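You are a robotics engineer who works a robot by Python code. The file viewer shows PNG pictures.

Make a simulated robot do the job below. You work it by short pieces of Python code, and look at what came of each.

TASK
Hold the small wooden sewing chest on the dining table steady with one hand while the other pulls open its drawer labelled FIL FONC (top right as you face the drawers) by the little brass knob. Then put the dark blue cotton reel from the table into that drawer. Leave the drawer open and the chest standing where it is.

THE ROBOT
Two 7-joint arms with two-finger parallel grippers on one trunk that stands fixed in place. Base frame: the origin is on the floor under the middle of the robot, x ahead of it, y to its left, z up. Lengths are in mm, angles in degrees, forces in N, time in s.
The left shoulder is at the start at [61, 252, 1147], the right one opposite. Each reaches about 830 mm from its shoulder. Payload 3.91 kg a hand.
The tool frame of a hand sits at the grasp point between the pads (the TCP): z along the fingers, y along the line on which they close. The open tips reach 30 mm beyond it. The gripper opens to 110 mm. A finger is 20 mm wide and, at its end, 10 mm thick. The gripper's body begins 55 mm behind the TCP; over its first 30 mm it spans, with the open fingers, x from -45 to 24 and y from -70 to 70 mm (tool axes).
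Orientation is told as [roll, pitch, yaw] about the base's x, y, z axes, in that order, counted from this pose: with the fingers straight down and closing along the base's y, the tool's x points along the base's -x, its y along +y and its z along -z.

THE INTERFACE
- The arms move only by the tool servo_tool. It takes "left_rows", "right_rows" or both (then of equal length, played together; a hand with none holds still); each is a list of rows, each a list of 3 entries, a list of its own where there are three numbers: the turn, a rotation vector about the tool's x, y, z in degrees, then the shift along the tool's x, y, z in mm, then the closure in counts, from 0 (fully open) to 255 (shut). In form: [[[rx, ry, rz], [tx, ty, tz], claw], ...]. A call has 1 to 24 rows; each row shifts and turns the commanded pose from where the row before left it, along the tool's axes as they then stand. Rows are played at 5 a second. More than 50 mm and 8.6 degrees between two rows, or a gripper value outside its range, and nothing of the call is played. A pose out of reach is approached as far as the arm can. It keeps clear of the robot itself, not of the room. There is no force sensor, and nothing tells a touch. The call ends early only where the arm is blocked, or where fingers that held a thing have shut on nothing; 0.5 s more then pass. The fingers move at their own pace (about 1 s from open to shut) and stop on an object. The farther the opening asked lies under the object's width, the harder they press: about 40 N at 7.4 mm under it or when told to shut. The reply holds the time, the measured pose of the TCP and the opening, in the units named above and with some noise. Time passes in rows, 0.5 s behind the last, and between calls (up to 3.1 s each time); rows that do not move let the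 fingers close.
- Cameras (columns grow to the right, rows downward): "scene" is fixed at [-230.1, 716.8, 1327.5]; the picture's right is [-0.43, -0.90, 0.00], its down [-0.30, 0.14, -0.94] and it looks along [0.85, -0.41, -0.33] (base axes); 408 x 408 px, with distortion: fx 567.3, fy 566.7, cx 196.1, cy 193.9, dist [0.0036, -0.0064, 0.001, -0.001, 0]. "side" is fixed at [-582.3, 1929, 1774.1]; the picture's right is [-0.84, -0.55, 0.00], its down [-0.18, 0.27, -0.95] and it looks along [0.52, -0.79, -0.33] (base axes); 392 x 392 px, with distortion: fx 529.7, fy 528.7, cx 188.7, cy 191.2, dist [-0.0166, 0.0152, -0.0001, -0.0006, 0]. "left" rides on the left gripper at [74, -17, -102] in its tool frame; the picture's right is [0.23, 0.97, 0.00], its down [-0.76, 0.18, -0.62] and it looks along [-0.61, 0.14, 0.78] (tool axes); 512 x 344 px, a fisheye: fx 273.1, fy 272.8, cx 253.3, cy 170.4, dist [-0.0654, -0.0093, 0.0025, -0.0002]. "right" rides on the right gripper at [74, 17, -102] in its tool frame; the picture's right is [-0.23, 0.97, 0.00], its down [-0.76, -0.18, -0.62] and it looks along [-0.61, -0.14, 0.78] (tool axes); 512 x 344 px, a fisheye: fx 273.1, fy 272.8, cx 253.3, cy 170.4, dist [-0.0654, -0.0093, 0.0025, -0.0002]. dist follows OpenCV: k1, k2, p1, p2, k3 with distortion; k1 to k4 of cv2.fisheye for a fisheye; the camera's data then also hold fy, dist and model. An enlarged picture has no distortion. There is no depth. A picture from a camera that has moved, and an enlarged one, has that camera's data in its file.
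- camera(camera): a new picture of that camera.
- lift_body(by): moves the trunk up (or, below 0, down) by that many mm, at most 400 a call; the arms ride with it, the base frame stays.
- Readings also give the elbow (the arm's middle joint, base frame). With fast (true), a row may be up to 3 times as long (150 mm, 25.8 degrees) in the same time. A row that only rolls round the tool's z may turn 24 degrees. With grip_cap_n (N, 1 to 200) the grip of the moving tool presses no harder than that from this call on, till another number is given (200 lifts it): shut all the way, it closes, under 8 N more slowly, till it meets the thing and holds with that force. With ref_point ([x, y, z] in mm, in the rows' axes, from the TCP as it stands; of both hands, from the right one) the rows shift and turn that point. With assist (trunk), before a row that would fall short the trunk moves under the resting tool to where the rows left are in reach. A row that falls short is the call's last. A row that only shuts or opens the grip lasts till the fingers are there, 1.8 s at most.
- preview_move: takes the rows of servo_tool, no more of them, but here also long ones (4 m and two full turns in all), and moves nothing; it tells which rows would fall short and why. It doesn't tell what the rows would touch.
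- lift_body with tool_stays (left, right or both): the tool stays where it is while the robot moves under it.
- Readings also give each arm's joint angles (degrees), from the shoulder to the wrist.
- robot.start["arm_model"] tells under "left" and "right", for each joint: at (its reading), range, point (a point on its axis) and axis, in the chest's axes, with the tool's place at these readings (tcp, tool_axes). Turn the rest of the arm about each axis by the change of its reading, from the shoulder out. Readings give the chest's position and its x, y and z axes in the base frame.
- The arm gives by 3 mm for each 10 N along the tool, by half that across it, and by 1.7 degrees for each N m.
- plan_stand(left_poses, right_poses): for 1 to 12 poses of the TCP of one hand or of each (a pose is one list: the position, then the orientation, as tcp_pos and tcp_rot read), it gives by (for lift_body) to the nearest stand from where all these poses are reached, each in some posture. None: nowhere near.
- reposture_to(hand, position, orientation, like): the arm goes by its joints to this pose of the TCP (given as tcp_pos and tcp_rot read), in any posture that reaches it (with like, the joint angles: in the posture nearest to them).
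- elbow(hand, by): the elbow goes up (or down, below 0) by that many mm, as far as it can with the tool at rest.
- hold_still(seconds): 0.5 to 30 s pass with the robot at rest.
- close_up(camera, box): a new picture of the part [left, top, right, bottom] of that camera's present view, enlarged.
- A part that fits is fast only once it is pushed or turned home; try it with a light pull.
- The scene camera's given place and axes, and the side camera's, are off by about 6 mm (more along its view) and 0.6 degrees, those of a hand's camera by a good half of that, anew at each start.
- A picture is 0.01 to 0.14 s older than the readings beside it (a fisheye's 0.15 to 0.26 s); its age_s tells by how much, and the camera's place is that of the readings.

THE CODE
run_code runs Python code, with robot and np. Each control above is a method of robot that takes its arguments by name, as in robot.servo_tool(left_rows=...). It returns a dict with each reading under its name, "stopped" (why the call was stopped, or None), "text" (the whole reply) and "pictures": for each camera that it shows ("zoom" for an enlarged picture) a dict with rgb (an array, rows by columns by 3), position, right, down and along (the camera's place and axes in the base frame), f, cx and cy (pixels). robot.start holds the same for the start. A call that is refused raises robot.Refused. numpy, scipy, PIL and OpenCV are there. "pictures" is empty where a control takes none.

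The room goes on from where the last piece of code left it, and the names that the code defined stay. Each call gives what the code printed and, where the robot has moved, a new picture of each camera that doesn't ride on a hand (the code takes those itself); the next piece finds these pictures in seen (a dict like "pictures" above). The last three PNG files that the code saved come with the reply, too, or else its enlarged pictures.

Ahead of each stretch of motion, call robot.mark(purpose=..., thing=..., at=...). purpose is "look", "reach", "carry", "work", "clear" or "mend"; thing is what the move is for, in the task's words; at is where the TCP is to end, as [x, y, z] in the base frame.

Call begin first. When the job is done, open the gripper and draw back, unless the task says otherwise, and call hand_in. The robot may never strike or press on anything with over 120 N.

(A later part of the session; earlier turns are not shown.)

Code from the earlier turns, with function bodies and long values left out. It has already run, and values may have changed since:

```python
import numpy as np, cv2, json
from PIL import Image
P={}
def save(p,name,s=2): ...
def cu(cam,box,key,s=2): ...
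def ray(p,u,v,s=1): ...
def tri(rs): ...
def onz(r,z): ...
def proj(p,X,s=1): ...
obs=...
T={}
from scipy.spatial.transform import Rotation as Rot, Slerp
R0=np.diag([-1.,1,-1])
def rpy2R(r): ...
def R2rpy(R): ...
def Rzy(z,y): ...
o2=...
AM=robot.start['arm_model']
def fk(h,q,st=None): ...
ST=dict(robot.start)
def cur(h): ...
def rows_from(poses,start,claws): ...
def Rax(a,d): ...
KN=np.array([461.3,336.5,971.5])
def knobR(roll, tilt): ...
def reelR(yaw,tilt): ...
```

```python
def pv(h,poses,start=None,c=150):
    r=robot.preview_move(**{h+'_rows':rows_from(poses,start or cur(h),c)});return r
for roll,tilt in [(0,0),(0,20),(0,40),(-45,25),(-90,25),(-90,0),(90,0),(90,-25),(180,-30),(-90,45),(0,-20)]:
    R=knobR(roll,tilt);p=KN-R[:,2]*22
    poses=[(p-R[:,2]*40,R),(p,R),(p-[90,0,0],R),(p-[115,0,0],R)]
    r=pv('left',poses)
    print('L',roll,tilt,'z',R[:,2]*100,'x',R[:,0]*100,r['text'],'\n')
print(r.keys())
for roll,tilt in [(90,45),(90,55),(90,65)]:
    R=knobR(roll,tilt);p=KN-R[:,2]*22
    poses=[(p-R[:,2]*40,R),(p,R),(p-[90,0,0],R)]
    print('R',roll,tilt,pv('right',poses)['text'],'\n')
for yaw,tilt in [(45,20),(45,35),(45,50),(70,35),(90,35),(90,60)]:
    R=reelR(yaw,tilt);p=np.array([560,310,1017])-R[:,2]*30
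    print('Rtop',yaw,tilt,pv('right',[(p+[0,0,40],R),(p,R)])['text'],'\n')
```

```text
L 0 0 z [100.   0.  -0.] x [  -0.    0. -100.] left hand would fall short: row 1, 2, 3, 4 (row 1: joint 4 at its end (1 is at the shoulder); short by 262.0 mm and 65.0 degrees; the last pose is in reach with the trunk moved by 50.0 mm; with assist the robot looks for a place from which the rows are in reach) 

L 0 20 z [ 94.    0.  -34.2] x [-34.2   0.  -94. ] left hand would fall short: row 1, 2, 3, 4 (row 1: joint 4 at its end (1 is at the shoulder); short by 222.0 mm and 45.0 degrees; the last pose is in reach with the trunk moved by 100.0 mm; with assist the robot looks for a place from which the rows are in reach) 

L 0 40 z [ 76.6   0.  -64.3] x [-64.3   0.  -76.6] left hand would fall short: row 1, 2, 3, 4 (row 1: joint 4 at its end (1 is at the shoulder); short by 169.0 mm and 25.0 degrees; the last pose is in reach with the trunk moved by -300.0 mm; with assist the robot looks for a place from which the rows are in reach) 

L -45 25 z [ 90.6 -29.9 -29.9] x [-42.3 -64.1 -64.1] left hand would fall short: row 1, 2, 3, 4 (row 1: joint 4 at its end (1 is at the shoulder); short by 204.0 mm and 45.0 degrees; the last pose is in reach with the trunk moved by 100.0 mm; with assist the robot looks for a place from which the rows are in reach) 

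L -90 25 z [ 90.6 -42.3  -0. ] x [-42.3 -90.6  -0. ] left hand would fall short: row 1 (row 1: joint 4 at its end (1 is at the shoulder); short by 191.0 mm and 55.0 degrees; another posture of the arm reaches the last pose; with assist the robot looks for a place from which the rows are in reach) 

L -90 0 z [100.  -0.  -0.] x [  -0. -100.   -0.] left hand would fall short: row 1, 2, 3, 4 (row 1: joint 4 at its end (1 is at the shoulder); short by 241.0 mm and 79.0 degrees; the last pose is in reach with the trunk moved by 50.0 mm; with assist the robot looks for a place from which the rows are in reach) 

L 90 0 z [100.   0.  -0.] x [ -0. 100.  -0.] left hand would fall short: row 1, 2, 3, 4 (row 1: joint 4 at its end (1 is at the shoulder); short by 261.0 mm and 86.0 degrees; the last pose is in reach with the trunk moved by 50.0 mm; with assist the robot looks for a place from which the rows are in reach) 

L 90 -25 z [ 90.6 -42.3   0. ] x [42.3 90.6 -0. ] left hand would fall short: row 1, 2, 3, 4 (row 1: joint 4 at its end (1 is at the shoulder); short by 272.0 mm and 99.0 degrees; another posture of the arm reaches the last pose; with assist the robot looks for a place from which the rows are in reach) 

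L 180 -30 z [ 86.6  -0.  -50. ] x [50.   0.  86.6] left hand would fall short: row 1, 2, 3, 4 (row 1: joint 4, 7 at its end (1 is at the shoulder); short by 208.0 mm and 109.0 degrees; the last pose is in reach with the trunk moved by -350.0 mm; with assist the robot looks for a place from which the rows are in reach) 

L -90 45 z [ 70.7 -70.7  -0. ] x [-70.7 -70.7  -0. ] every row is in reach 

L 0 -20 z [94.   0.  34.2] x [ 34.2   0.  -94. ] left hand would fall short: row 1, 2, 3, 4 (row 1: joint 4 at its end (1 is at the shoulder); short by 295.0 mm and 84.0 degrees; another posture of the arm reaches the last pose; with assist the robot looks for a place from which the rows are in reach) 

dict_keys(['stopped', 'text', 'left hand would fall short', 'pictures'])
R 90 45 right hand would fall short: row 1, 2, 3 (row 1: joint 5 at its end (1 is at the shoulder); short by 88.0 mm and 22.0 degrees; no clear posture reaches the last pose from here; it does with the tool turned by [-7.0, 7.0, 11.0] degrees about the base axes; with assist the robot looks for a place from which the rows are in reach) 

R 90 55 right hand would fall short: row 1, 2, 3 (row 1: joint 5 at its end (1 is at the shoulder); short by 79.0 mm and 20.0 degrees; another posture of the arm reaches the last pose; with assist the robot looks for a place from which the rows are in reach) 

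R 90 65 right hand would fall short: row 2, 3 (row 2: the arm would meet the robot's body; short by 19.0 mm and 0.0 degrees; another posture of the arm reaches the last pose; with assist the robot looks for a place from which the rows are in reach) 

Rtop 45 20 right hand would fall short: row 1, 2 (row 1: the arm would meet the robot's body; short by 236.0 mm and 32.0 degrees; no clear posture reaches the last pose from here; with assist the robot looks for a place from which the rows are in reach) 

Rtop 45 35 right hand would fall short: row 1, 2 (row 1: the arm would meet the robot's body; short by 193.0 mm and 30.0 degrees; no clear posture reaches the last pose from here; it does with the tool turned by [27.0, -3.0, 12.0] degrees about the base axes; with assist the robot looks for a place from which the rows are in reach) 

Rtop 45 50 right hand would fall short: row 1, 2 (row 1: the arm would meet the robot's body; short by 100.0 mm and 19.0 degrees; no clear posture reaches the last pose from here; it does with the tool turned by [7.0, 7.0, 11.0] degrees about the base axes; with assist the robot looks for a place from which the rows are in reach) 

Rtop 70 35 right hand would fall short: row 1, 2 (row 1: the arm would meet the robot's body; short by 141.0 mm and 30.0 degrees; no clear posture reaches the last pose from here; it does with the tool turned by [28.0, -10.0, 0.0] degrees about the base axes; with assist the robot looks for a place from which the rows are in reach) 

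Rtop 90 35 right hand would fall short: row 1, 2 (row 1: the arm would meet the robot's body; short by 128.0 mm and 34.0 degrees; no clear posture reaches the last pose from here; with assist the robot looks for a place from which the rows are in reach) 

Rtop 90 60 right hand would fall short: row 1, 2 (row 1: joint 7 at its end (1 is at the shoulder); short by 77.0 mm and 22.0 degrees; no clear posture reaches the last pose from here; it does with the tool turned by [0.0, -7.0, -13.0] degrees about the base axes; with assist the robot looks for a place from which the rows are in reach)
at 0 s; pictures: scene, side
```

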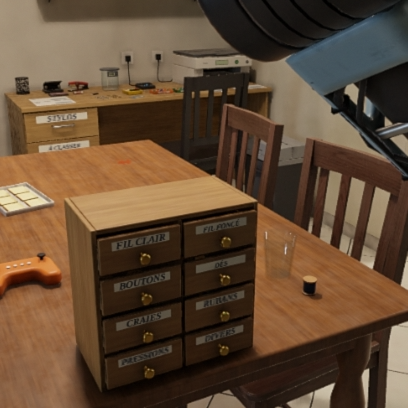

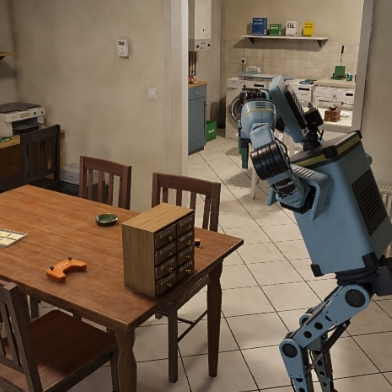

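```python
def PS(poses): return [[float(x) for x in list(p)+list(R2rpy(R))] for p,R in poses]
import warnings; warnings.filterwarnings('ignore')
for h,lst in [('right',[(90,20),(90,30),(90,40),(90,50),(90,60),(90,70),(90,80),(-90,-40),(-90,-50),(-90,-60),(60,50),(60,65),(120,50)]),('left',[(0,0),(0,20),(0,40),(0,60),(-90,0),(-90,20),(-90,30),(-90,40),(-45,30),(-45,45)])]:
  for roll,tilt in lst:
    R=knobR(roll,tilt);p=KN-R[:,2]*22
    poses=[(p-R[:,2]*40,R),(p,R),(p-[90,0,0],R),(p-[90,0,0]-R[:,2]*25,R)]
    r=robot.plan_stand(**{h+'_poses':PS(poses)})
    print(h,roll,tilt,r['text'])
for yaw,tilt in [(45,35),(45,50),(45,65),(60,50),(60,65),(60,80),(75,50),(75,65),(90,50),(90,65)]:
    R=reelR(yaw,tilt);p=np.array([545,295,1017])-R[:,2]*30
    print('Rtop',yaw,tilt,robot.plan_stand(right_poses=PS([(p+[0,0,30],R),(p,R)]))['text'])
for h in ['left','right']:
  for yaw,tilt in [(0,0),(0,20),(-30,20),(45,35),(70,45),(90,45)]:
    R=reelR(yaw,tilt);p=np.array([445,330,970])-R[:,2]*18;p2=np.array([591,69,770])-R[:,2]*18
    print(h,'drop',yaw,tilt,robot.plan_stand(**{h+'_poses':PS([(p+[0,0,70],R),(p,R)])})['text'],'| pick',robot.plan_stand(**{h+'_poses':PS([(p2+[0,0,70],R),(p2,R)])})['text'])
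```

```text
right 90 20 by: None
right 90 30 by: None
right 90 40 by: None
right 90 50 by: None
right 90 60 by: -100.0
right 90 70 by: -100.0
right 90 80 by: -100.0
right -90 -40 by: None
right -90 -50 by: None
right -90 -60 by: -100.0
right 60 50 by: None
right 60 65 by: 0.0
right 120 50 by: None
left 0 0 by: 100.0
left 0 20 by: 100.0
left 0 40 by: -300.0
left 0 60 by: 100.0
left -90 0 by: 100.0
left -90 20 by: 0.0
left -90 30 by: 0.0
left -90 40 by: 0.0
left -45 30 by: 100.0
left -45 45 by: 100.0
Rtop 45 35 by: None
Rtop 45 50 by: None
Rtop 45 65 by: 0.0
Rtop 60 50 by: 0.0
Rtop 60 65 by: -100.0
Rtop 60 80 by: -100.0
Rtop 75 50 by: 0.0
Rtop 75 65 by: -100.0
Rtop 90 50 by: None
Rtop 90 65 by: -200.0
left drop 0 0 by: 0.0 | pick by: -200.0
left drop 0 20 by: 0.0 | pick by: -100.0
left drop -30 20 by: 0.0 | pick by: -100.0
left drop 45 35 by: 0.0 | pick by: -100.0
left drop 70 45 by: 0.0 | pick by: -100.0
left drop 90 45 by: 0.0 | pick by: None
right drop 0 0 by: None | pick by: -200.0
right drop 0 20 by: None | pick by: -200.0
right drop -30 20 by: None | pick by: -200.0
right drop 45 35 by: None | pick by: -100.0
right drop 70 45 by: None | pick by: -100.0
right drop 90 45 by: None | pick by: -300.0
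at 0 s; pictures: scene, side
```

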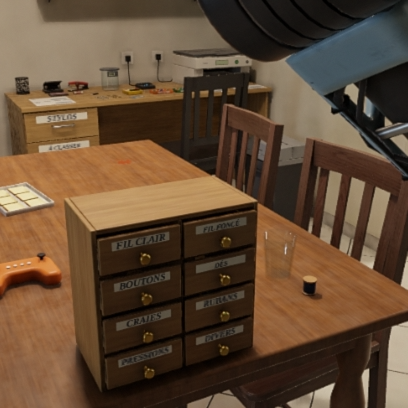

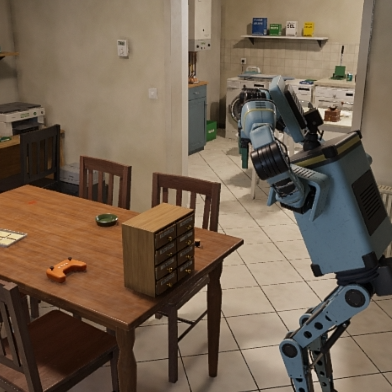

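```python
def short(t): return t.replace('(1 is at the shoulder)','').replace('; with assist the robot looks for a place from which the rows are in reach','')
for yaw,tilt in [(0,0),(0,10),(0,20),(0,30),(-20,20),(-20,30),(-45,30),(-20,45)]:
    R=reelR(yaw,tilt);p2=np.array([591,69,770])-R[:,2]*18
    poses=[(np.array([555,410,1100.]),reelR(0,0)),(np.array([555,410,1045.]),reelR(0,0)),(np.array([555,400,1100.]),reelR(0,0)),(np.array([560,150,1080.]),R),(p2+[0,0,100],R),(p2,R)]
    print('L',yaw,tilt,short(pv('left',poses)['text']))
for roll in [45,60,75,90]:
  for tilt in [55,62,70,78]:
    R=knobR(roll,tilt);p=KN-R[:,2]*20
    poses=[(np.array([470,100,1130.]),Slerp([0,1],Rot.from_matrix([cur('right')[1],R]))(0.7).as_matrix()),(p-R[:,2]*60,R),(p,R),(p-[45,0,0],R),(p-[90,0,0],R)]
    print('R',roll,tilt,short(pv('right',poses)['text']))
```

```text
L 0 0 left hand would fall short: row 4, 5, 6 (row 4: joint 2 at its end ; short by 42.0 mm and 0.0 degrees; another posture of the arm reaches the last pose)
L 0 10 left hand would fall short: row 4, 5, 6 (row 4: joint 2 at its end ; short by 14.0 mm and 1.0 degrees; another posture of the arm reaches the last pose)
L 0 20 left hand would fall short: row 5, 6 (row 5: joint 2 at its end ; short by 180.0 mm and 0.0 degrees; another posture of the arm reaches the last pose)
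L 0 30 left hand would fall short: row 5, 6 (row 5: joint 2 at its end ; short by 145.0 mm and 0.0 degrees; another posture of the arm reaches the last pose)
L -20 20 left hand would fall short: row 5, 6 (row 5: joint 2 at its end ; short by 128.0 mm and 0.0 degrees; another posture of the arm reaches the last pose)
L -20 30 left hand would fall short: row 5, 6 (row 5: joint 1, 2 at its end ; short by 64.0 mm and 0.0 degrees; another posture of the arm reaches the last pose)
L -45 30 left hand would fall short: row 5, 6 (row 5: joint 1, 2 at its end ; short by 21.0 mm and 0.0 degrees; another posture of the arm reaches the last pose)
L -20 45 left hand would fall short: row 5, 6 (row 5: joint 1, 2 at its end ; short by 22.0 mm and 0.0 degrees; another posture of the arm reaches the last pose)
R 45 55 right hand would fall short: row 2, 3, 4, 5 (row 2: the arm would meet the robot's body; short by 20.0 mm and 1.0 degrees; no clear posture reaches the last pose from here; it does with the tool turned by [17.0, 6.0, 24.0] degrees about the base axes)
R 45 62 right hand would fall short: row 3, 4, 5 (row 3: the arm would meet the robot's body; short by 50.0 mm and 0.0 degrees; no clear posture reaches the last pose from here; it does with the tool turned by [9.0, 4.0, 11.0] degrees about the base axes)
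R 45 70 right hand would fall short: row 3, 4, 5 (row 3: the arm would meet the robot's body; short by 25.0 mm and 0.0 degrees; no clear posture reaches the last pose from here; it does with the tool turned by [10.0, 5.0, 10.0] degrees about the base axes)
R 45 78 right hand would fall short: row 3, 4, 5 (row 3: the arm would meet the robot's body; short by 19.0 mm and 0.0 degrees; no clear posture reaches the last pose from here; it does with the tool turned by [10.0, 6.0, 9.0] degrees about the base axes)
R 60 55 right hand would fall short: row 4, 5 (row 4: the arm would meet the robot's body; short by 43.0 mm and 0.0 degrees; no clear posture reaches the last pose from here; it does with the tool turned by [0.0, 8.0, 13.0] degrees about the base axes)
R 60 62 every row is in reach
R 60 70 every row is in reach
R 60 78 every row is in reach
R 75 55 right hand would fall short: row 2, 3, 4, 5 (row 2: joint 5 at its end ; short by 71.0 mm and 8.0 degrees; another posture of the arm reaches the last pose)
R 75 62 right hand would fall short: row 2, 3, 4, 5 (row 2: joint 5 at its end ; short by 24.0 mm and 3.0 degrees; another posture of the arm reaches the last pose)
R 75 70 right hand would fall short: row 5 (row 5: the arm would meet the robot's body; short by 25.0 mm and 0.0 degrees; another posture of the arm reaches the last pose)
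R 75 78 every row is in reach
R 90 55 right hand would fall short: row 2, 3, 4, 5 (row 2: joint 5 at its end ; short by 116.0 mm and 13.0 degrees; another posture of the arm reaches the last pose)
R 90 62 right hand would fall short: row 2, 3, 4, 5 (row 2: the arm would meet the robot's body; short by 20.0 mm and 2.0 degrees; another posture of the arm reaches the last pose)
R 90 70 right hand would fall short: row 5 (row 5: the arm would meet the robot's body; short by 42.0 mm and 0.0 degrees; another posture of the arm reaches the last pose)
R 90 78 every row is in reach
at 0 s; pictures: scene, side
```

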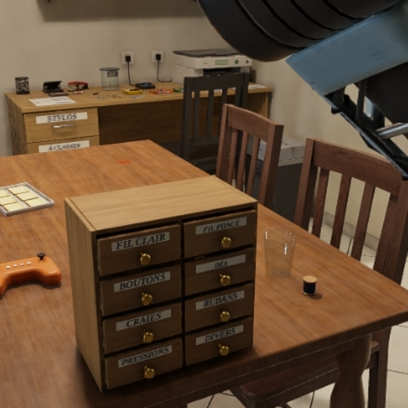

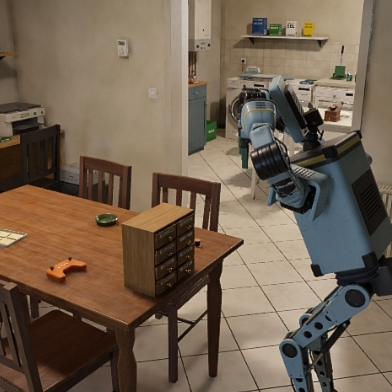

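```python
from scipy.optimize import least_squares
def ik(h,p,R,q0,st=None,ez=None,w=0.02):
    rg=np.array(AM[h]['range']);q0=np.clip(q0,rg[:,0]+.1,rg[:,1]-.1)
    def f(q):
        pp,RR,pts=fk(h,q,st);r=list(pp-p)+list(3*Rot.from_matrix(R.T@RR).as_rotvec(degrees=True))+list(w*(q-q0))
        if ez is not None: r.append(0.2*(pts[3][2]-ez))
        return r
    s=least_squares(f,q0,bounds=(rg[:,0],rg[:,1]));return s.x,np.linalg.norm(s.fun[:6]),fk(h,s.x,st)[2][3]
print('left top')
for ez in [1100,1200,1250,1300,1350]:
    print(*ik('left',np.array([555,410,1085.]),reelR(0,0),[120,30,-70,80,-60,80,0],ez=ez))
print('left pick')
for yaw,tilt in [(0,10),(-15,20)]:
  for ez in [1000,1060,1120,1160]:
    R=reelR(yaw,tilt);print(yaw,tilt,*ik('left',np.array([591,69,770])-R[:,2]*18,R,[100,10,-90,50,-60,60,0],ez=ez))
print('left drop')
for ez in [1100,1200,1300,1350]:
    print(*ik('left',np.array([440,336,990.]),reelR(0,8),[120,30,-70,80,-60,80,0],ez=ez))
print('right knob')
R=knobR(65,70);p=KN-R[:,2]*20
for dx in [0,-90]:
  for ez in [1000,1050,1100,1150,1200]:
    print(dx,*ik('right',p+[dx,0,0],R,AM['right']['at'],ez=ez))
# finger shape in tool axes
p,R=cur('right')
def tool_on_y(pic,u,v,y,p,R,s=2):
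    o,d=ray(pic,u,v,s);o=R.T@(o-p);d=R.T@d;return o+d*(y-o[1])/d[1]
for u,v in [(709,203),(710,250),(780,385)]: print(tool_on_y(P['R0'],u,v,55,p,R))
for u,v in [(337,280),(359,322),(323,455)]: print(tool_on_y(P['R0'],u,v,-55,p,R))
cu('right',[330,80,460,210],'Rf',2)
cu('side',[225,85,310,180],'Df',2)
```

```text
left top
[ 111.1   52.1  -59.2   79.2  -98.7  115.  -155.7] 3.0619048054074733 [ 286.3  498.5 1143.4]
[ 129.9   54.7  -89.2   78.3  -84.4  103.6 -155.6] 0.025593578480344537 [ 271.4  505.8 1199.9]
[ 146.4   52.5 -115.7   78.3  -72.2   93.  -157.8] 0.02766695796652146 [ 260.6  499.1 1249.7]
[ 159.4   45.9 -139.6   78.3  -58.6   82.5 -162.6] 0.034317104574158805 [ 254.7  477.1 1299.4]
[ 162.7   42.7 -147.    78.4  -53.5   79.1 -164.9] 0.773459154376953 [ 254.1  465.4 1316.2]
left pick
0 10 [  88.2   14.1  -75.9   71.7 -125.7   82.1 -124.4] 0.02191275174665924 [ 356.8  304.3 1000.5]
0 10 [ 101.3   14.8  -97.8   71.7 -109.3   69.9 -117.9] 0.018422307586470104 [ 378.8  307.8 1060.2]
0 10 [ 113.8   10.6 -119.5   71.7  -92.4   56.3 -115. ] 0.021409228516457452 [ 392.1  287.5 1120. ]
0 10 [ 121.7    4.6 -135.2   71.8  -77.6   45.7 -116.2] 0.033177481610242254 [ 394.8  257.4 1159.7]
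-15 20 [  87.9   20.4  -80.3   82.1 -130.6   72.1 -131.7] 0.020494757426175694 [ 348.2  339.9 1000.4]
-15 20 [ 101.2   20.3 -100.3   82.1 -119.4   61.1 -123.3] 0.0193771648291446 [ 371.6  339.6 1060.2]
-15 20 [ 113.8   15.9 -119.9   82.1 -108.5   48.6 -116.5] 0.020834502994871874 [ 387.4  318.  1120.1]
-15 20 [ 121.7   10.2 -133.5   82.1 -100.    38.6 -112.8] 0.025518254915484845 [ 392.8  289.1 1159.9]
left drop
[  91.4   67.5  -55.4  121.9  -97.9   99.8 -129.9] 0.023479940145825735 [ 204.9  549.7 1100.3]
[ 142.4   69.2 -115.   121.9  -88.5   80.1 -128.8] 0.02903096253445324 [ 195.2  553.1 1199.7]
[ 167.5   59.1 -147.   121.7  -80.4   64.9 -130.2] 1.26270768651793 [ 195.5  528.9 1276.2]
[ 167.4   58.2 -147.   121.5  -79.9   65.  -130.1] 3.6520636170659833 [ 198.3  526.  1279.3]
right knob
0 [  86.8  -14.3  -75.9   78.7 -147.6   40.4  -72.6] 0.032762202629223455 [ 340.2 -142.  1000. ]
0 [  97.9  -12.7  -87.5   78.7 -147.1   34.1  -56.2] 0.04641346824964145 [ 364.  -149.8 1049.8]
0 [ 108.1  -13.2  -98.2   78.7 -149.9   28.4  -38.5] 0.06537546695791567 [ 374.7 -147.3 1099.6]
0 [ 118.1  -15.5 -108.7   78.7 -157.4   23.6  -16.5] 0.09546786137341107 [ 374.2 -135.8 1149.3]
0 [ 125.6  -18.5 -116.1   78.5 -164.    20.9    1.2] 2.471659913408478 [ 365.8 -121.  1185.9]
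-90 [  87.7  -13.9  -84.6   93.4 -160.5   49.7  -52.3] 0.036825914594117444 [ 340.7 -143.2 1000. ]
-90 [  98.3  -13.7  -92.6   93.4 -160.3   45.9  -38.2] 0.04444669830004538 [ 362.1 -144.5 1049.9]
-90 [ 108.2  -14.7 -100.1   93.4 -161.3   42.5  -24.1] 0.053063153143125076 [ 371.8 -139.  1099.8]
-90 [ 118.1  -17.1 -107.3   93.4 -163.7   39.3   -8.8] 0.06351330341371526 [ 370.9 -127.2 1149.6]
-90 [ 126.3  -19.9 -112.4   93.1 -164.    37.     2.4] 3.5096482947939935 [ 361.6 -112.9 1190.2]
[13.5 55.  18.4]
[-1.  55.  19.5]
[ -3.2  55.  -30.5]
[  1.2 -55.   40.6]
[-17.2 -55.   42.3]
[-20.1 -55.  -13.2]
Rf (512, 512, 3) {'position': array([ 288.7,   55.3, 1356.5]), 'right': array([0.2, 1. , 0. ]), 'down': array([ 0.8, -0.2,  0.6]), 'along': array([ 0.6, -0.1, -0.8]), 'f': 637.9, 'cx': -186.0, 'cy': 345.7, 'age_s': 0.225}
Df (392, 392, 3) {'position': array([-582.3, 1929. , 1774.1]), 'right': array([-0.8, -0.5,  0. ]), 'down': array([-0.2,  0.3, -0.9]), 'along': array([ 0.5, -0.8, -0.3]), 'f': 2179.2, 'cx': -128.6, 'cy': 438.2, 'age_s': 0.027}
at 0 s; pictures: Rf.png, Df.png
```

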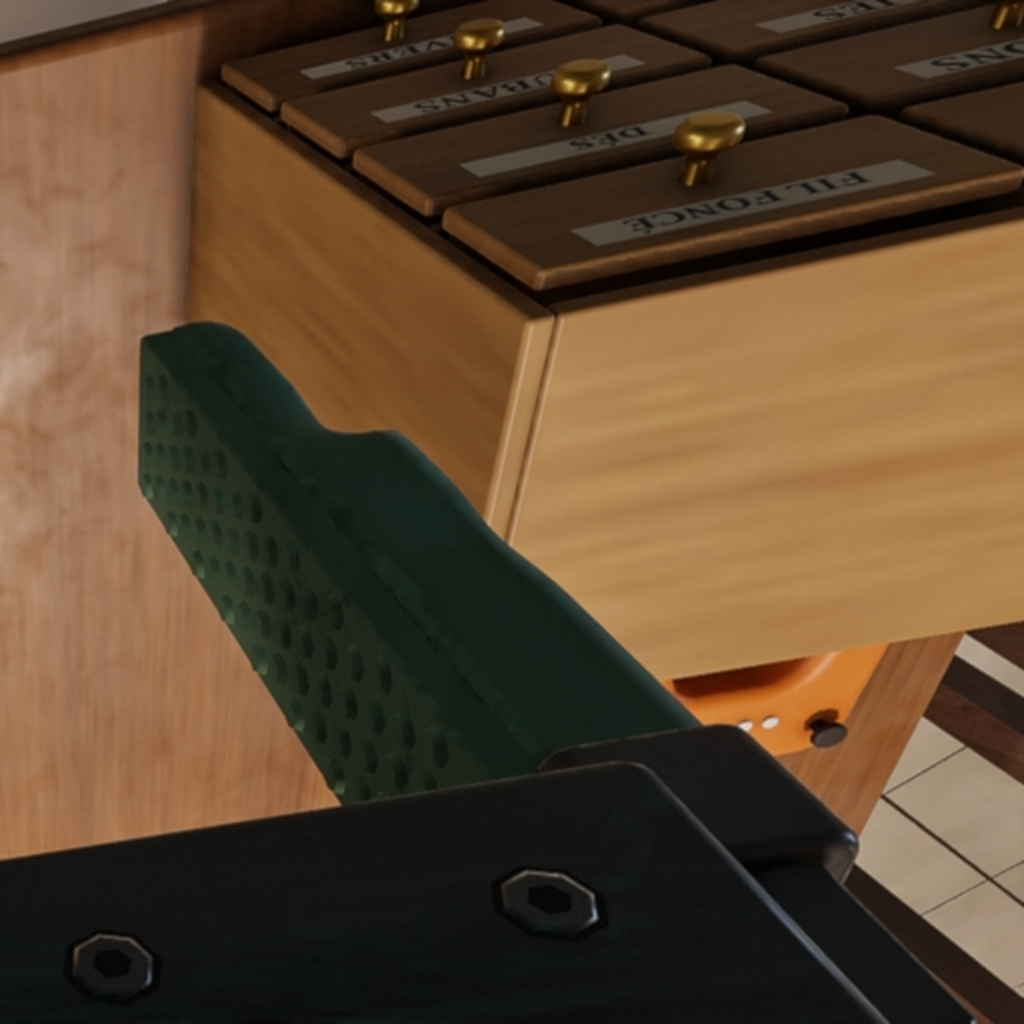

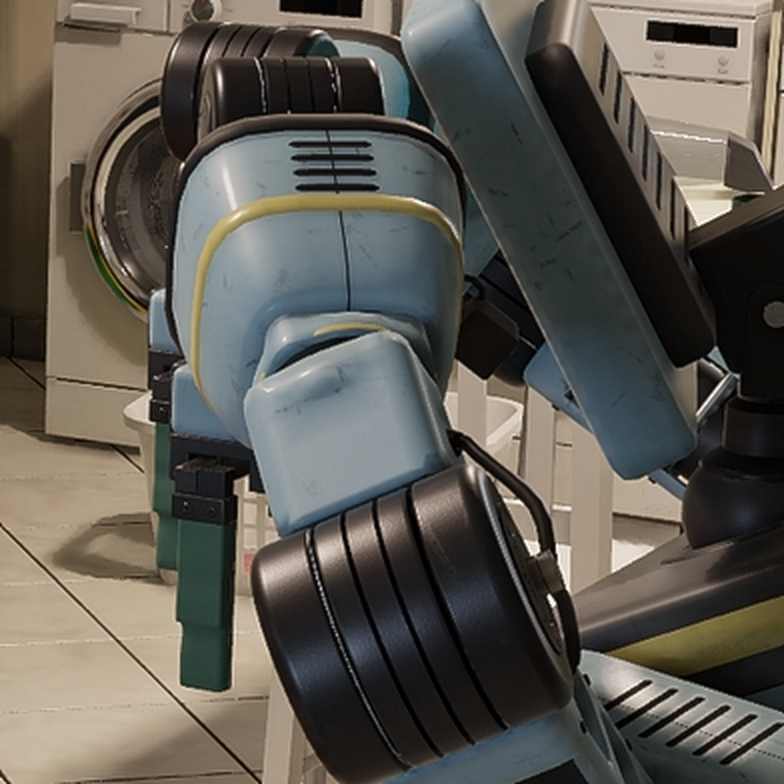

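```python
LT=np.array([568,390,1110.])
qL,e,el=ik('left',LT,reelR(0,0),[130,50,-90,80,-80,100,-155],ez=1235);print(qL,e,el)
q0=np.array(AM['left']['at'])
for t in np.linspace(0,1,11):
    p,R,pts=fk('left',q0+(qL-q0)*t);print(round(t,1),p,R2rpy(R),pts[3])
def path(keys,step=40,ang=7.0,n=None,ease=True):
    # smooth path through key poses (first = start)
    from scipy.interpolate import PchipInterpolator
    from scipy.spatial.transform import RotationSpline
    ps=np.array([k[0] for k in keys],float);Rs=Rot.from_matrix([k[1] for k in keys])
    d=[max(np.linalg.norm(ps[i+1]-ps[i])/step,np.degrees((Rs[i].inv()*Rs[i+1]).magnitude())/ang,1e-3) for i in range(len(keys)-1)]
    s=np.r_[0,np.cumsum(d)];n=n or int(np.ceil(s[-1]))+(1 if ease else 0)
    w=np.ones(n)
    if ease and n>2: w[0]=w[-1]=0.5
    u=np.minimum(np.cumsum(w)/w.sum()*s[-1],s[-1])
    pi=PchipInterpolator(s,ps);ri=Slerp(s,Rs)
    return [(pi(x),ri(x).as_matrix()) for x in u]
def mid(Ra,Rb,t): return Slerp([0,1],Rot.from_matrix([Ra,Rb]))(t).as_matrix()
for roll in [55,60,65,70]:
  for tilt in [60,64,68,72]:
    R=knobR(roll,tilt);p=KN-[3,0,0]-R[:,2]*20
    ps=path([cur('right'),(np.array([430,150,1120.]),mid(cur('right')[1],R,0.75)),(p-R[:,2]*60,R)],n=14)
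    poses=ps+[(p+[0,4,3],R),(p+[-45,4,3],R),(p+[-90,4,3],R),(p+[-105,4,3],R),(p-[95,0,0]-R[:,2]*50,R)]
    print('R',roll,tilt,short(pv('right',poses)['text']))
for yaw,tilt in [(70,45),(80,45),(80,52),(90,50),(70,55)]:
    R=reelR(yaw,tilt);R1=reelR(yaw,42)
    poses=[(np.array([560,20,900.]),R1),(np.array([591,69,771])-R1[:,2]*20,R1),(np.array([480,100,1000.]),R),(np.array([435,240,1070.]),R),(np.array([435,320,1040])-R[:,2]*20,R),(np.array([435,320,987])-R[:,2]*20,R)]
    print('Rreel',yaw,tilt,short(pv('right',poses)['text']))
```

```text
[ 138.9   49.7 -100.4   74.   -77.7  101.  -155.8] 0.0015923606301034893 [ 282.1  486.3 1234.9]
0.0 [ 216.2  294.3 1284. ] [-0.  0. -0.] [  50.2  520.4 1345.1]
0.1 [ 240.6  343.1 1285.9] [-10.5  -2.8   6.7] [  32.9  545.8 1302.9]
0.2 [ 266.7  390.4 1273.2] [-20.2  -3.5  11.6] [  30.5  565.4 1257.7]
0.3 [ 298.4  427.7 1247.4] [-28.1  -2.7  14.4] [  43.1  578.4 1214.6]
0.4 [ 336.9  448.8 1213.2] [-33.6  -1.   14.8] [  69.1  584.3 1178.2]
0.5 [ 381.   451.5 1176.9] [-36.2   0.8  13.3] [ 105.5  582.8 1153. ]
0.6 [ 426.5  438.4 1143.9] [-35.6   2.2  10.5] [ 147.8  574.3 1141.5]
0.7 [ 469.6  416.5 1117.7] [-31.5   2.9   7. ] [ 191.2  559.5 1145.1]
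0.8 [ 507.7  395.2 1100.8] [-24.1   2.8   3.8] [ 230.7  539.1 1163.3]
0.9 [ 540.4  384.2 1096.4] [-13.4   1.9   1.3] [ 262.1  514.3 1194.2]
1.0 [ 568.  390. 1110.] [ 0. -0.  0.] [ 282.1  486.3 1234.9]
R 55 60 right hand would fall short: row 15, 16, 17, 18 (row 15: the arm would meet the robot's body; short by 15.0 mm and 0.0 degrees; the last pose is in reach with the trunk moved by 50.0 mm)
R 55 64 right hand would fall short: row 15, 16, 17, 18 (row 15: the arm would meet the robot's body; short by 6.0 mm and 0.0 degrees; another posture of the arm reaches the last pose)
R 55 68 right hand would fall short: row 17, 18 (row 17: the arm would meet the robot's body; short by 24.0 mm and 0.0 degrees; another posture of the arm reaches the last pose)
R 55 72 every row is in reach
R 60 60 right hand would fall short: row 16, 17, 18 (row 16: the arm would meet the robot's body; short by 9.0 mm and 0.0 degrees; another posture of the arm reaches the last pose)
R 60 64 right hand would fall short: row 18 (row 18: the arm would meet the robot's body; short by 16.0 mm and 0.0 degrees; another posture of the arm reaches the last pose)
R 60 68 every row is in reach
R 60 72 every row is in reach
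R 65 60 right hand would fall short: row 16, 17, 18, 19 (row 16: the arm would meet the robot's body; short by 24.0 mm and 0.0 degrees; another posture of the arm reaches the last pose)
R 65 64 right hand would fall short: row 17, 18, 19 (row 17: the arm would meet the robot's body; short by 21.0 mm and 0.0 degrees; another posture of the arm reaches the last pose)
R 65 68 every row is in reach
R 65 72 every row is in reach
R 70 60 right hand would fall short: row 13, 14, 15, 16, 17, 18, 19 (row 13: joint 5 at its end ; short by 7.0 mm and 1.0 degrees; another posture of the arm reaches the last pose)
R 70 64 right hand would fall short: row 14, 16, 17, 18, 19 (row 14: joint 5 at its end ; short by 4.0 mm and 0.0 degrees; another posture of the arm reaches the last pose)
R 70 68 right hand would fall short: row 17, 18, 19 (row 17: joint 5 at its end ; short by 36.0 mm and 0.0 degrees; another posture of the arm reaches the last pose)
R 70 72 every row is in reach
Rreel 70 45 right hand would fall short: row 1, 2, 3, 5, 6 (row 1: joint 7 at its end ; short by 25.0 mm and 5.0 degrees; another posture of the arm reaches the last pose)
Rreel 80 45 right hand would fall short: row 1, 2, 3, 5 (row 1: joint 7 at its end ; short by 68.0 mm and 15.0 degrees; another posture of the arm reaches the last pose)
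Rreel 80 52 right hand would fall short: row 1, 2, 3 (row 1: joint 7 at its end ; short by 68.0 mm and 15.0 degrees; another posture of the arm reaches the last pose)
Rreel 90 50 right hand would fall short: row 1, 2, 3, 4, 5, 6 (row 1: joint 7 at its end ; short by 102.0 mm and 24.0 degrees; another posture of the arm reaches the last pose)
Rreel 70 55 right hand would fall short: row 1, 2, 3 (row 1: joint 7 at its end ; short by 25.0 mm and 5.0 degrees; another posture of the arm reaches the last pose)
at 0 s; pictures: scene, side
```

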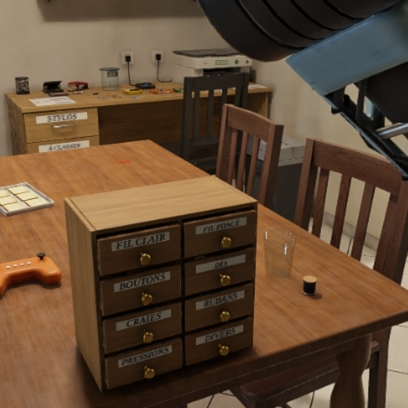

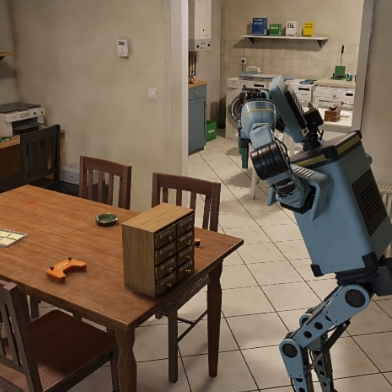

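```python
def upd(r):
    for k,v in r.items():
        if k not in('pictures',): ST[k]=v
    print(r['text']); 
    if r.get('stopped'): print('STOPPED',r['stopped'])
    return r
LT=np.array([568,390,1135.])
qL,e,el=ik('left',LT,reelR(0,0),[130,50,-90,80,-80,100,-155],ez=1265);print(qL,e,el)
robot.mark(purpose='reach',thing='small wooden sewing chest',at=[568,390,1047])
r=upd(robot.reposture_to(hand='left',position=[568,390,1135],orientation=[0,0,0],like=[float(x) for x in qL]))
P['L1']=robot.camera(camera='left')['pictures']['left'];save(P['L1'],'L1.png')
```

```text
[ 146.8   47.2 -110.3   71.4  -71.5   99.5 -158. ] 0.003719375639745623 [ 278.   476.7 1264.8]
time: 5.8
left_tcp_pos: [568.1, 390.5, 1136.1]
left_tcp_rot: [0.0, -0.2, -0.1]
left_finger_gap: 110.2
left_joint angles: [148.1, 47.1, -112.2, 71.8, -70.5, 98.6, -158.3]
left_elbow: [275.1, 477.5, 1266.9]
right_tcp_pos: [363.2, 37.9, 1255.7]
right_tcp_rot: [0.0, -0.1, 0.0]
right_finger_gap: 110.2
right_joint angles: [144.3, 3.1, -69.0, 84.6, -61.5, 112.5, -87.4]
right_elbow: [349.6, -240.6, 1315.0]
trunk travel left (down, up): [-409.0, 105.0]
chest position: [42.9, -0.3, 1155.4]
chest axes: [[0.8999, 0.0, -0.4361], [0.0, 1.0, 0.0], [0.4361, 0.0, 0.8999]]
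at 6 s; pictures: scene, side, L1.png
```

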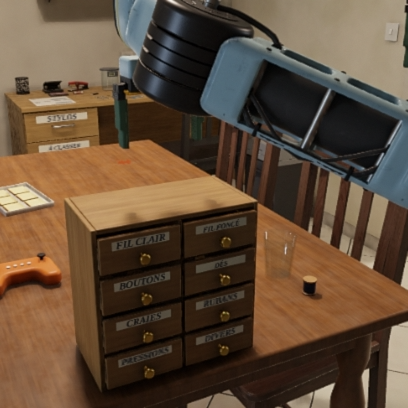

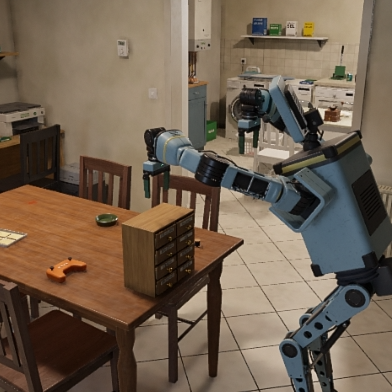

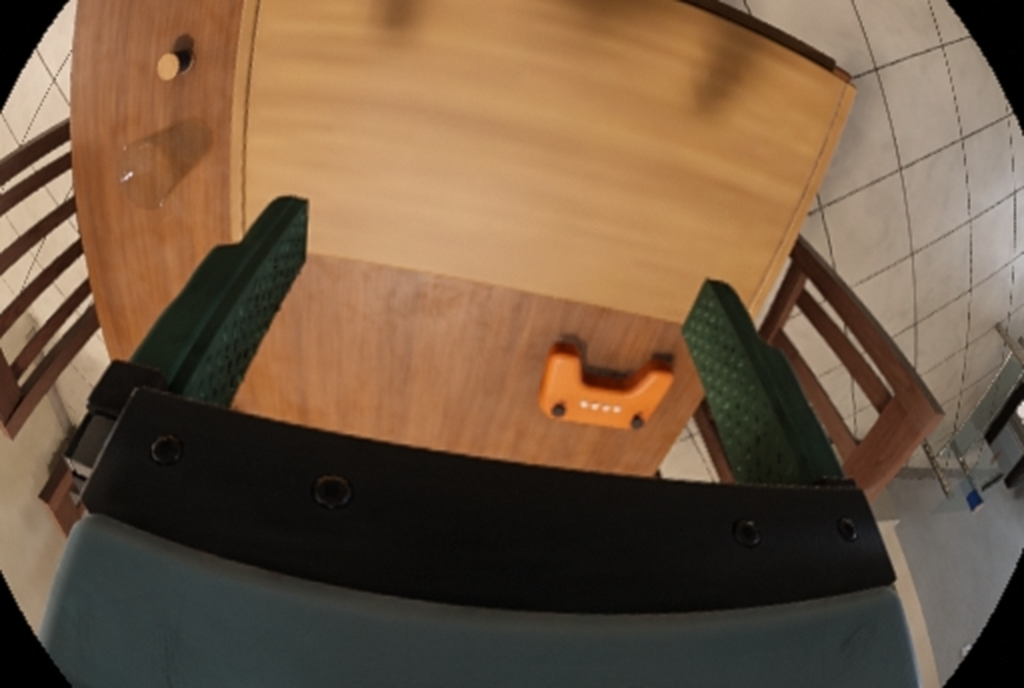

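```python
TP={'L0':(np.array(robot.start['left_tcp_pos']),rpy2R(robot.start['left_tcp_rot'])),'R0':(np.array(robot.start['right_tcp_pos']),rpy2R(robot.start['right_tcp_rot'])),'L1':cur('left')}
cu('scene',[95,80,215,200],'s4',3)
cu('side',[135,165,200,230],'d3',3)
for yaw,tilt in [(0,0),(0,10),(0,20),(20,10),(20,20),(-20,20)]:
    R=reelR(yaw,tilt);p2=np.array([591,69,770])-R[:,2]*18
    poses=[(np.array([568,390,1045.]),reelR(0,0)),(np.array([568,390,1100.]),reelR(0,0)),(np.array([560,150,1080.]),R),(p2+[0,0,100],R),(p2,R)]
    print('L',yaw,tilt,short(pv('left',poses)['text']))
def crop(p,box,s):
    im=Image.fromarray(p['rgb']).crop(box);return im.resize((im.width*s,im.height*s),Image.BICUBIC)
W=Image.new('RGB',(1000,1000))
for i,(k,b) in enumerate([('L1',(125,90,175,140)),('L1',(330,130,380,180)),('R0',(145,130,195,180)),('R0',(340,90,390,140))]):
    W.paste(crop(P[k],b,10).point(lambda v:int(255*(v/255)**0.6)),((i%2)*500,(i//2)*500))
W.save('tips.png')
```

```text
s4 (408, 408, 3) {'position': array([-230.1,  716.8, 1327.5]), 'right': array([-0.4, -0.9,  0. ]), 'down': array([-0.3,  0.1, -0.9]), 'along': array([ 0.9, -0.4, -0.3]), 'f': 1925.6, 'cx': 343.3, 'cy': 387.1, 'age_s': 0.025}
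d3 (392, 392, 3) {'position': array([-582.3, 1929. , 1774.1]), 'right': array([-0.8, -0.5,  0. ]), 'down': array([-0.2,  0.3, -0.9]), 'along': array([ 0.5, -0.8, -0.3]), 'f': 3189.6, 'cx': 323.5, 'cy': 157.7, 'age_s': 0.028}
L 0 0 every row is in reach
L 0 10 every row is in reach
L 0 20 every row is in reach
L 20 10 every row is in reach
L 20 20 every row is in reach
L -20 20 every row is in reach
at 6 s; pictures: scene, side, s4.png, d3.png, tips.png
```

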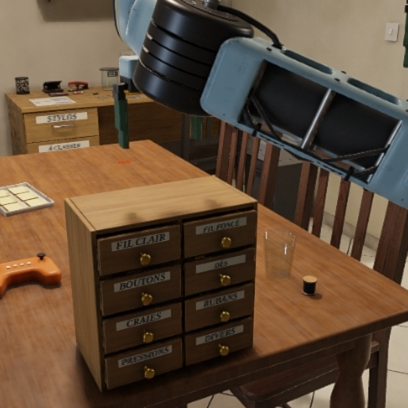

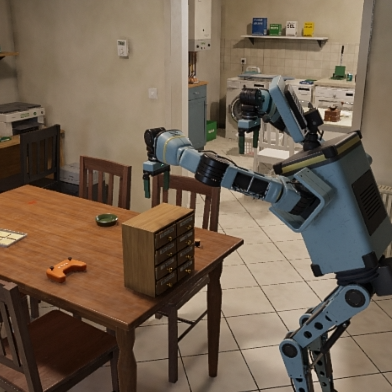

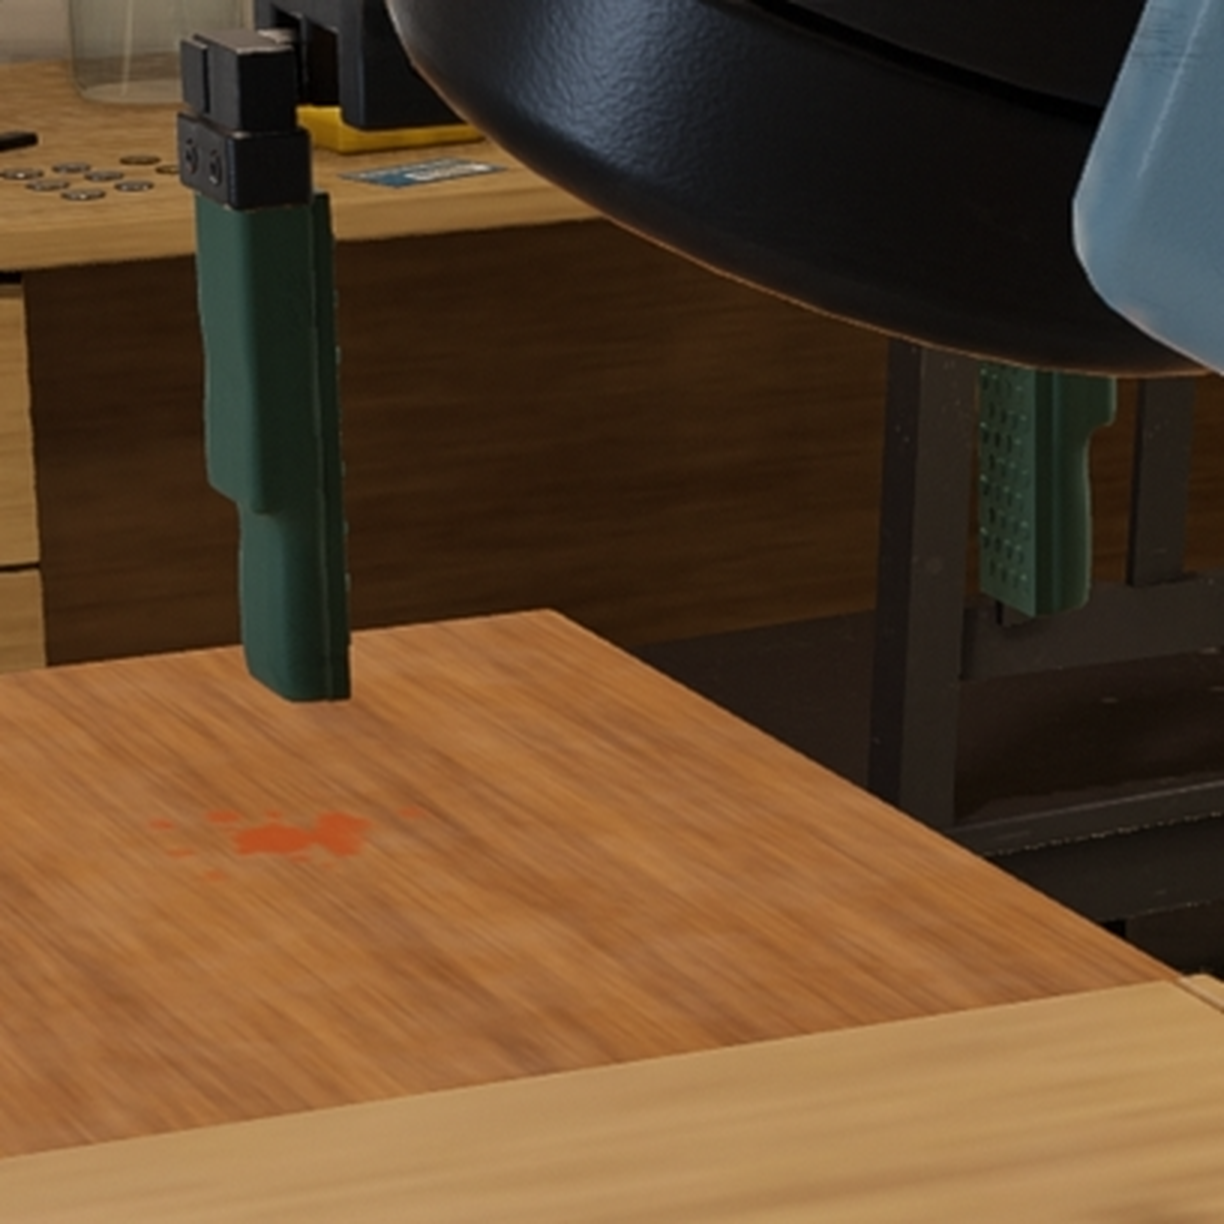

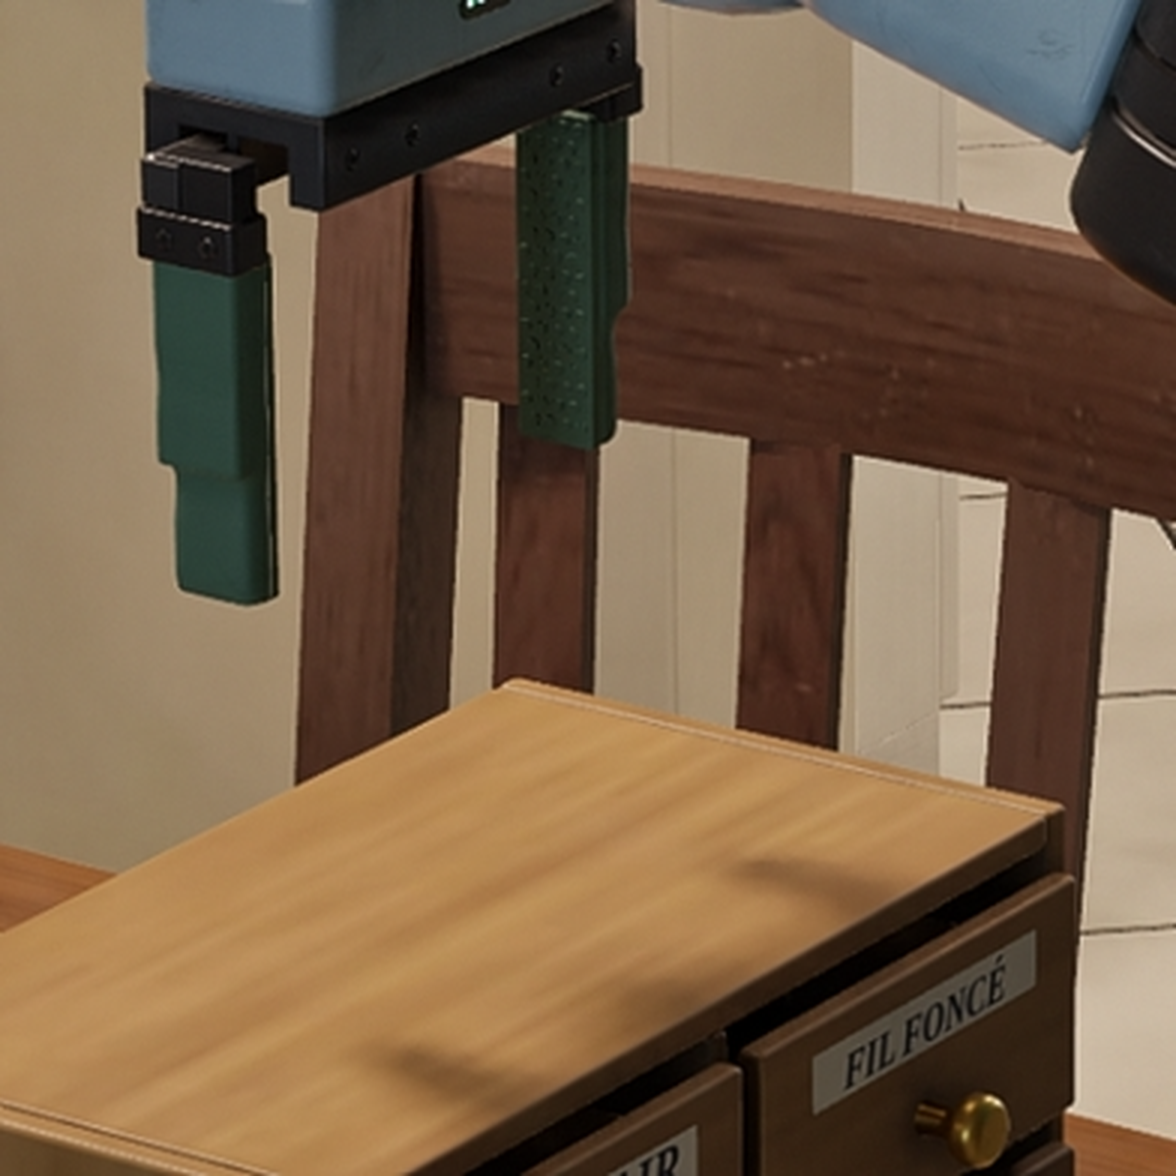

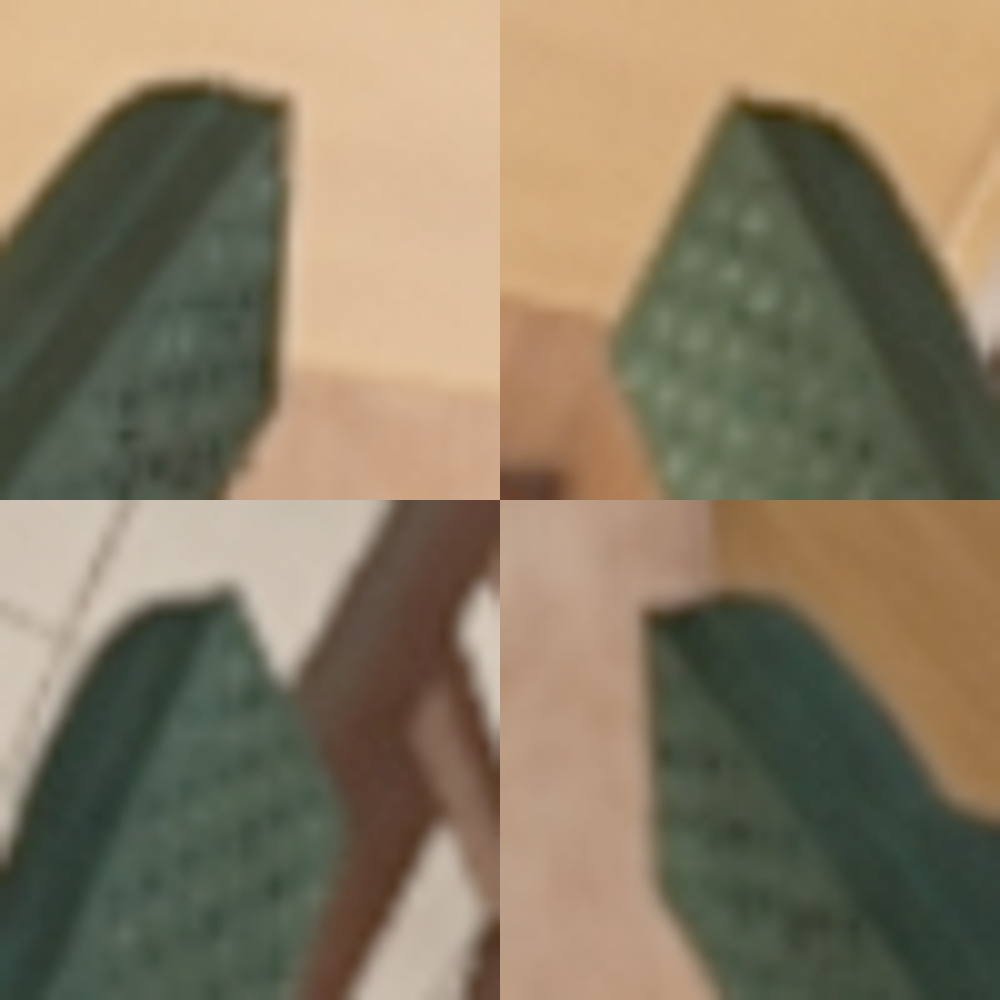

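```python
CAMS=['scene','side','left','right']
def camof(k): return {'s':'scene','d':'side','D':'side','L':'left','R':'right'}[k[0]]
def corr(p,c):
    B=np.c_[p['right'],p['down'],p['along']];B2=B@Rot.from_rotvec(c[3:],degrees=True).as_matrix()
    q=dict(p);q['position']=np.array(p['position'])+B@c[:3];q['right'],q['down'],q['along']=B2.T;return q
known=[]
def tp(k,v): return TP[k][0]+TP[k][1]@np.array(v,float)
known+=[(tp('L1',[10,-55.1,30]),'L1',1250+291,900+97,10),(tp('L1',[-10,-55.1,30]),'L1',1250+277,900+408,10),(tp('L1',[10,55.1,30]),'L1',3300+234,1300+90,10),(tp('L1',[-10,55.1,30]),'L1',3300+107,1300+350,10)]
known+=[(tp('R0',[10,-55.1,30]),'R0',1450+235,1300+83,10),(tp('R0',[-10,-55.1,30]),'R0',1450+349,1300+325,10),(tp('R0',[10,55.1,30]),'R0',3400+143,900+107,10),(tp('R0',[-10,55.1,30]),'R0',3400+156,900+385,10)]
known+=[(tp('L1',[10,55.1,30]),'s4',351,698,3),(tp('L1',[10,-55.1,30]),'s4',1034,616,3),(tp('L1',[-10,-55.1,30]),'s4',980,589,3),(tp('L1',[10,55.1,30]),'d3',279,595,3),(tp('L1',[10,-55.1,30]),'d3',588,450,3),(tp('L1',[-10,-55.1,30]),'d3',520,436,3)]
OB={k:list(v) for k,v in obs.items()};OB.update({k:list(v) for k,v in o2.items()})
OB['knob'].append(('Rf',710,133,2));OB['labTL'].append(('Rf',935,176,2));OB['labTR'].append(('Rf',597,247,2));OB['labBR'].append(('Rf',571,229,2));OB['labBL'].append(('Rf',901,160,2));OB['TFR'].append(('Rf',532,320,2))
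OB['reeltop']=[('s2',285,281,1),('Rz2',406,323,2),('d1',310,160,1),('L1',168,66,2)];OB['TFL'].append(('L1',858,88,2))
del OB['knobFF']
def ba():
    names=list(OB);X0=np.array([tri([ray(P[c],u,v,s) for c,u,v,s in OB[n]])[0] for n in names])
    def res(pc,X,u,v,s,k,sc=1):
        o,d=ray(pc,u,v,s);D=np.linalg.norm(X-o);e=np.cross(X-o,d)
        return e/(sc*np.hypot(0.4,0.5*D/pc['f']))
    def f(x):
        C=dict(zip(CAMS,x[:24].reshape(4,6)));X=dict(zip(names,x[24:].reshape(-1,3)));r=[]
        pc={}
        def g(k):
            if k not in pc: pc[k]=corr(P[k],C[camof(k)])
            return pc[k]
        for c in CAMS: r+=list(C[c]/(np.array([4,4,8,.4,.4,.4]) if c in('scene','side') else np.array([2.5,2.5,4,.22,.22,.22])))
        for Xk,k,u,v,s in known: r+=list(res(g(k),Xk,u,v,s,k))
        for n in names:
            for k,u,v,s in OB[n]: r+=list(res(g(k),X[n],u,v,s,k,1 if n[:3] in('lab','kno','ree') else 2))
        for a,b in [('TFL','TFR'),('TFL','TBL'),('TFR','TBR'),('BFL','BFR'),('BFL','BBL')]: r.append(X[a][2]-X[b][2])
        for a,b in [('knob','knobDIV'),('knobFC','knobPR')]: r+=list((X[a]-X[b])[:2]/0.7)
        return r
    s=least_squares(f,np.r_[np.zeros(24),X0.ravel()],loss='soft_l1')
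    return dict(zip(CAMS,s.x[:24].reshape(4,6))),dict(zip(names,s.x[24:].reshape(-1,3))),s
CC,XX,s=ba()
with np.printoptions(precision=2): print(CC)
print(np.sqrt(np.mean(s.fun**2)),np.abs(s.fun).max())
for k,v in XX.items(): print(k,v)
```

```text
{'scene': array([-0.13,  2.95,  6.11, -0.01,  0.2 ,  0.32]), 'side': array([ 3.35, -1.09,  8.77,  0.08, -0.04, -0.02]), 'left': array([-0.92, -2.31,  6.35,  0.17, -0.05,  0.28]), 'right': array([-5.93,  0.47, -4.11, -0.09,  0.36,  0.02])}
0.4956000772908885 2.371772354378386
knobFC [458.6 464.4 970.6]
knobDIV [458.8 334.8 779.2]
knobPR [458.7 464.4 778.9]
TFL [ 480.8  532.7 1017.9]
TFR [ 481.1  266.3 1017.9]
TBL [ 628.2  534.6 1018. ]
TBR [ 630.3  267.2 1018.1]
BFL [479.6 534.3 751.9]
BFR [482.  266.2 752. ]
BBL [626.1 535.7 751.9]
reeltop [591.3  67.  782.9]
labTL [471.9 378.3 999.5]
labTR [472.1 291.8 999.4]
labBL [471.8 378.5 986.3]
labBR [472.  291.9 986.3]
knob [458.5 335.1 970.5]
stem [472.2 335.4 970.5]
fTL [ 474.1  396.5 1005.6]
fTR [ 473.8  273.9 1005.6]
fBL [473.5 396.7 951.7]
fBR [473.6 273.6 951.5]
at 6 s; pictures: none, as the robot has not moved
```

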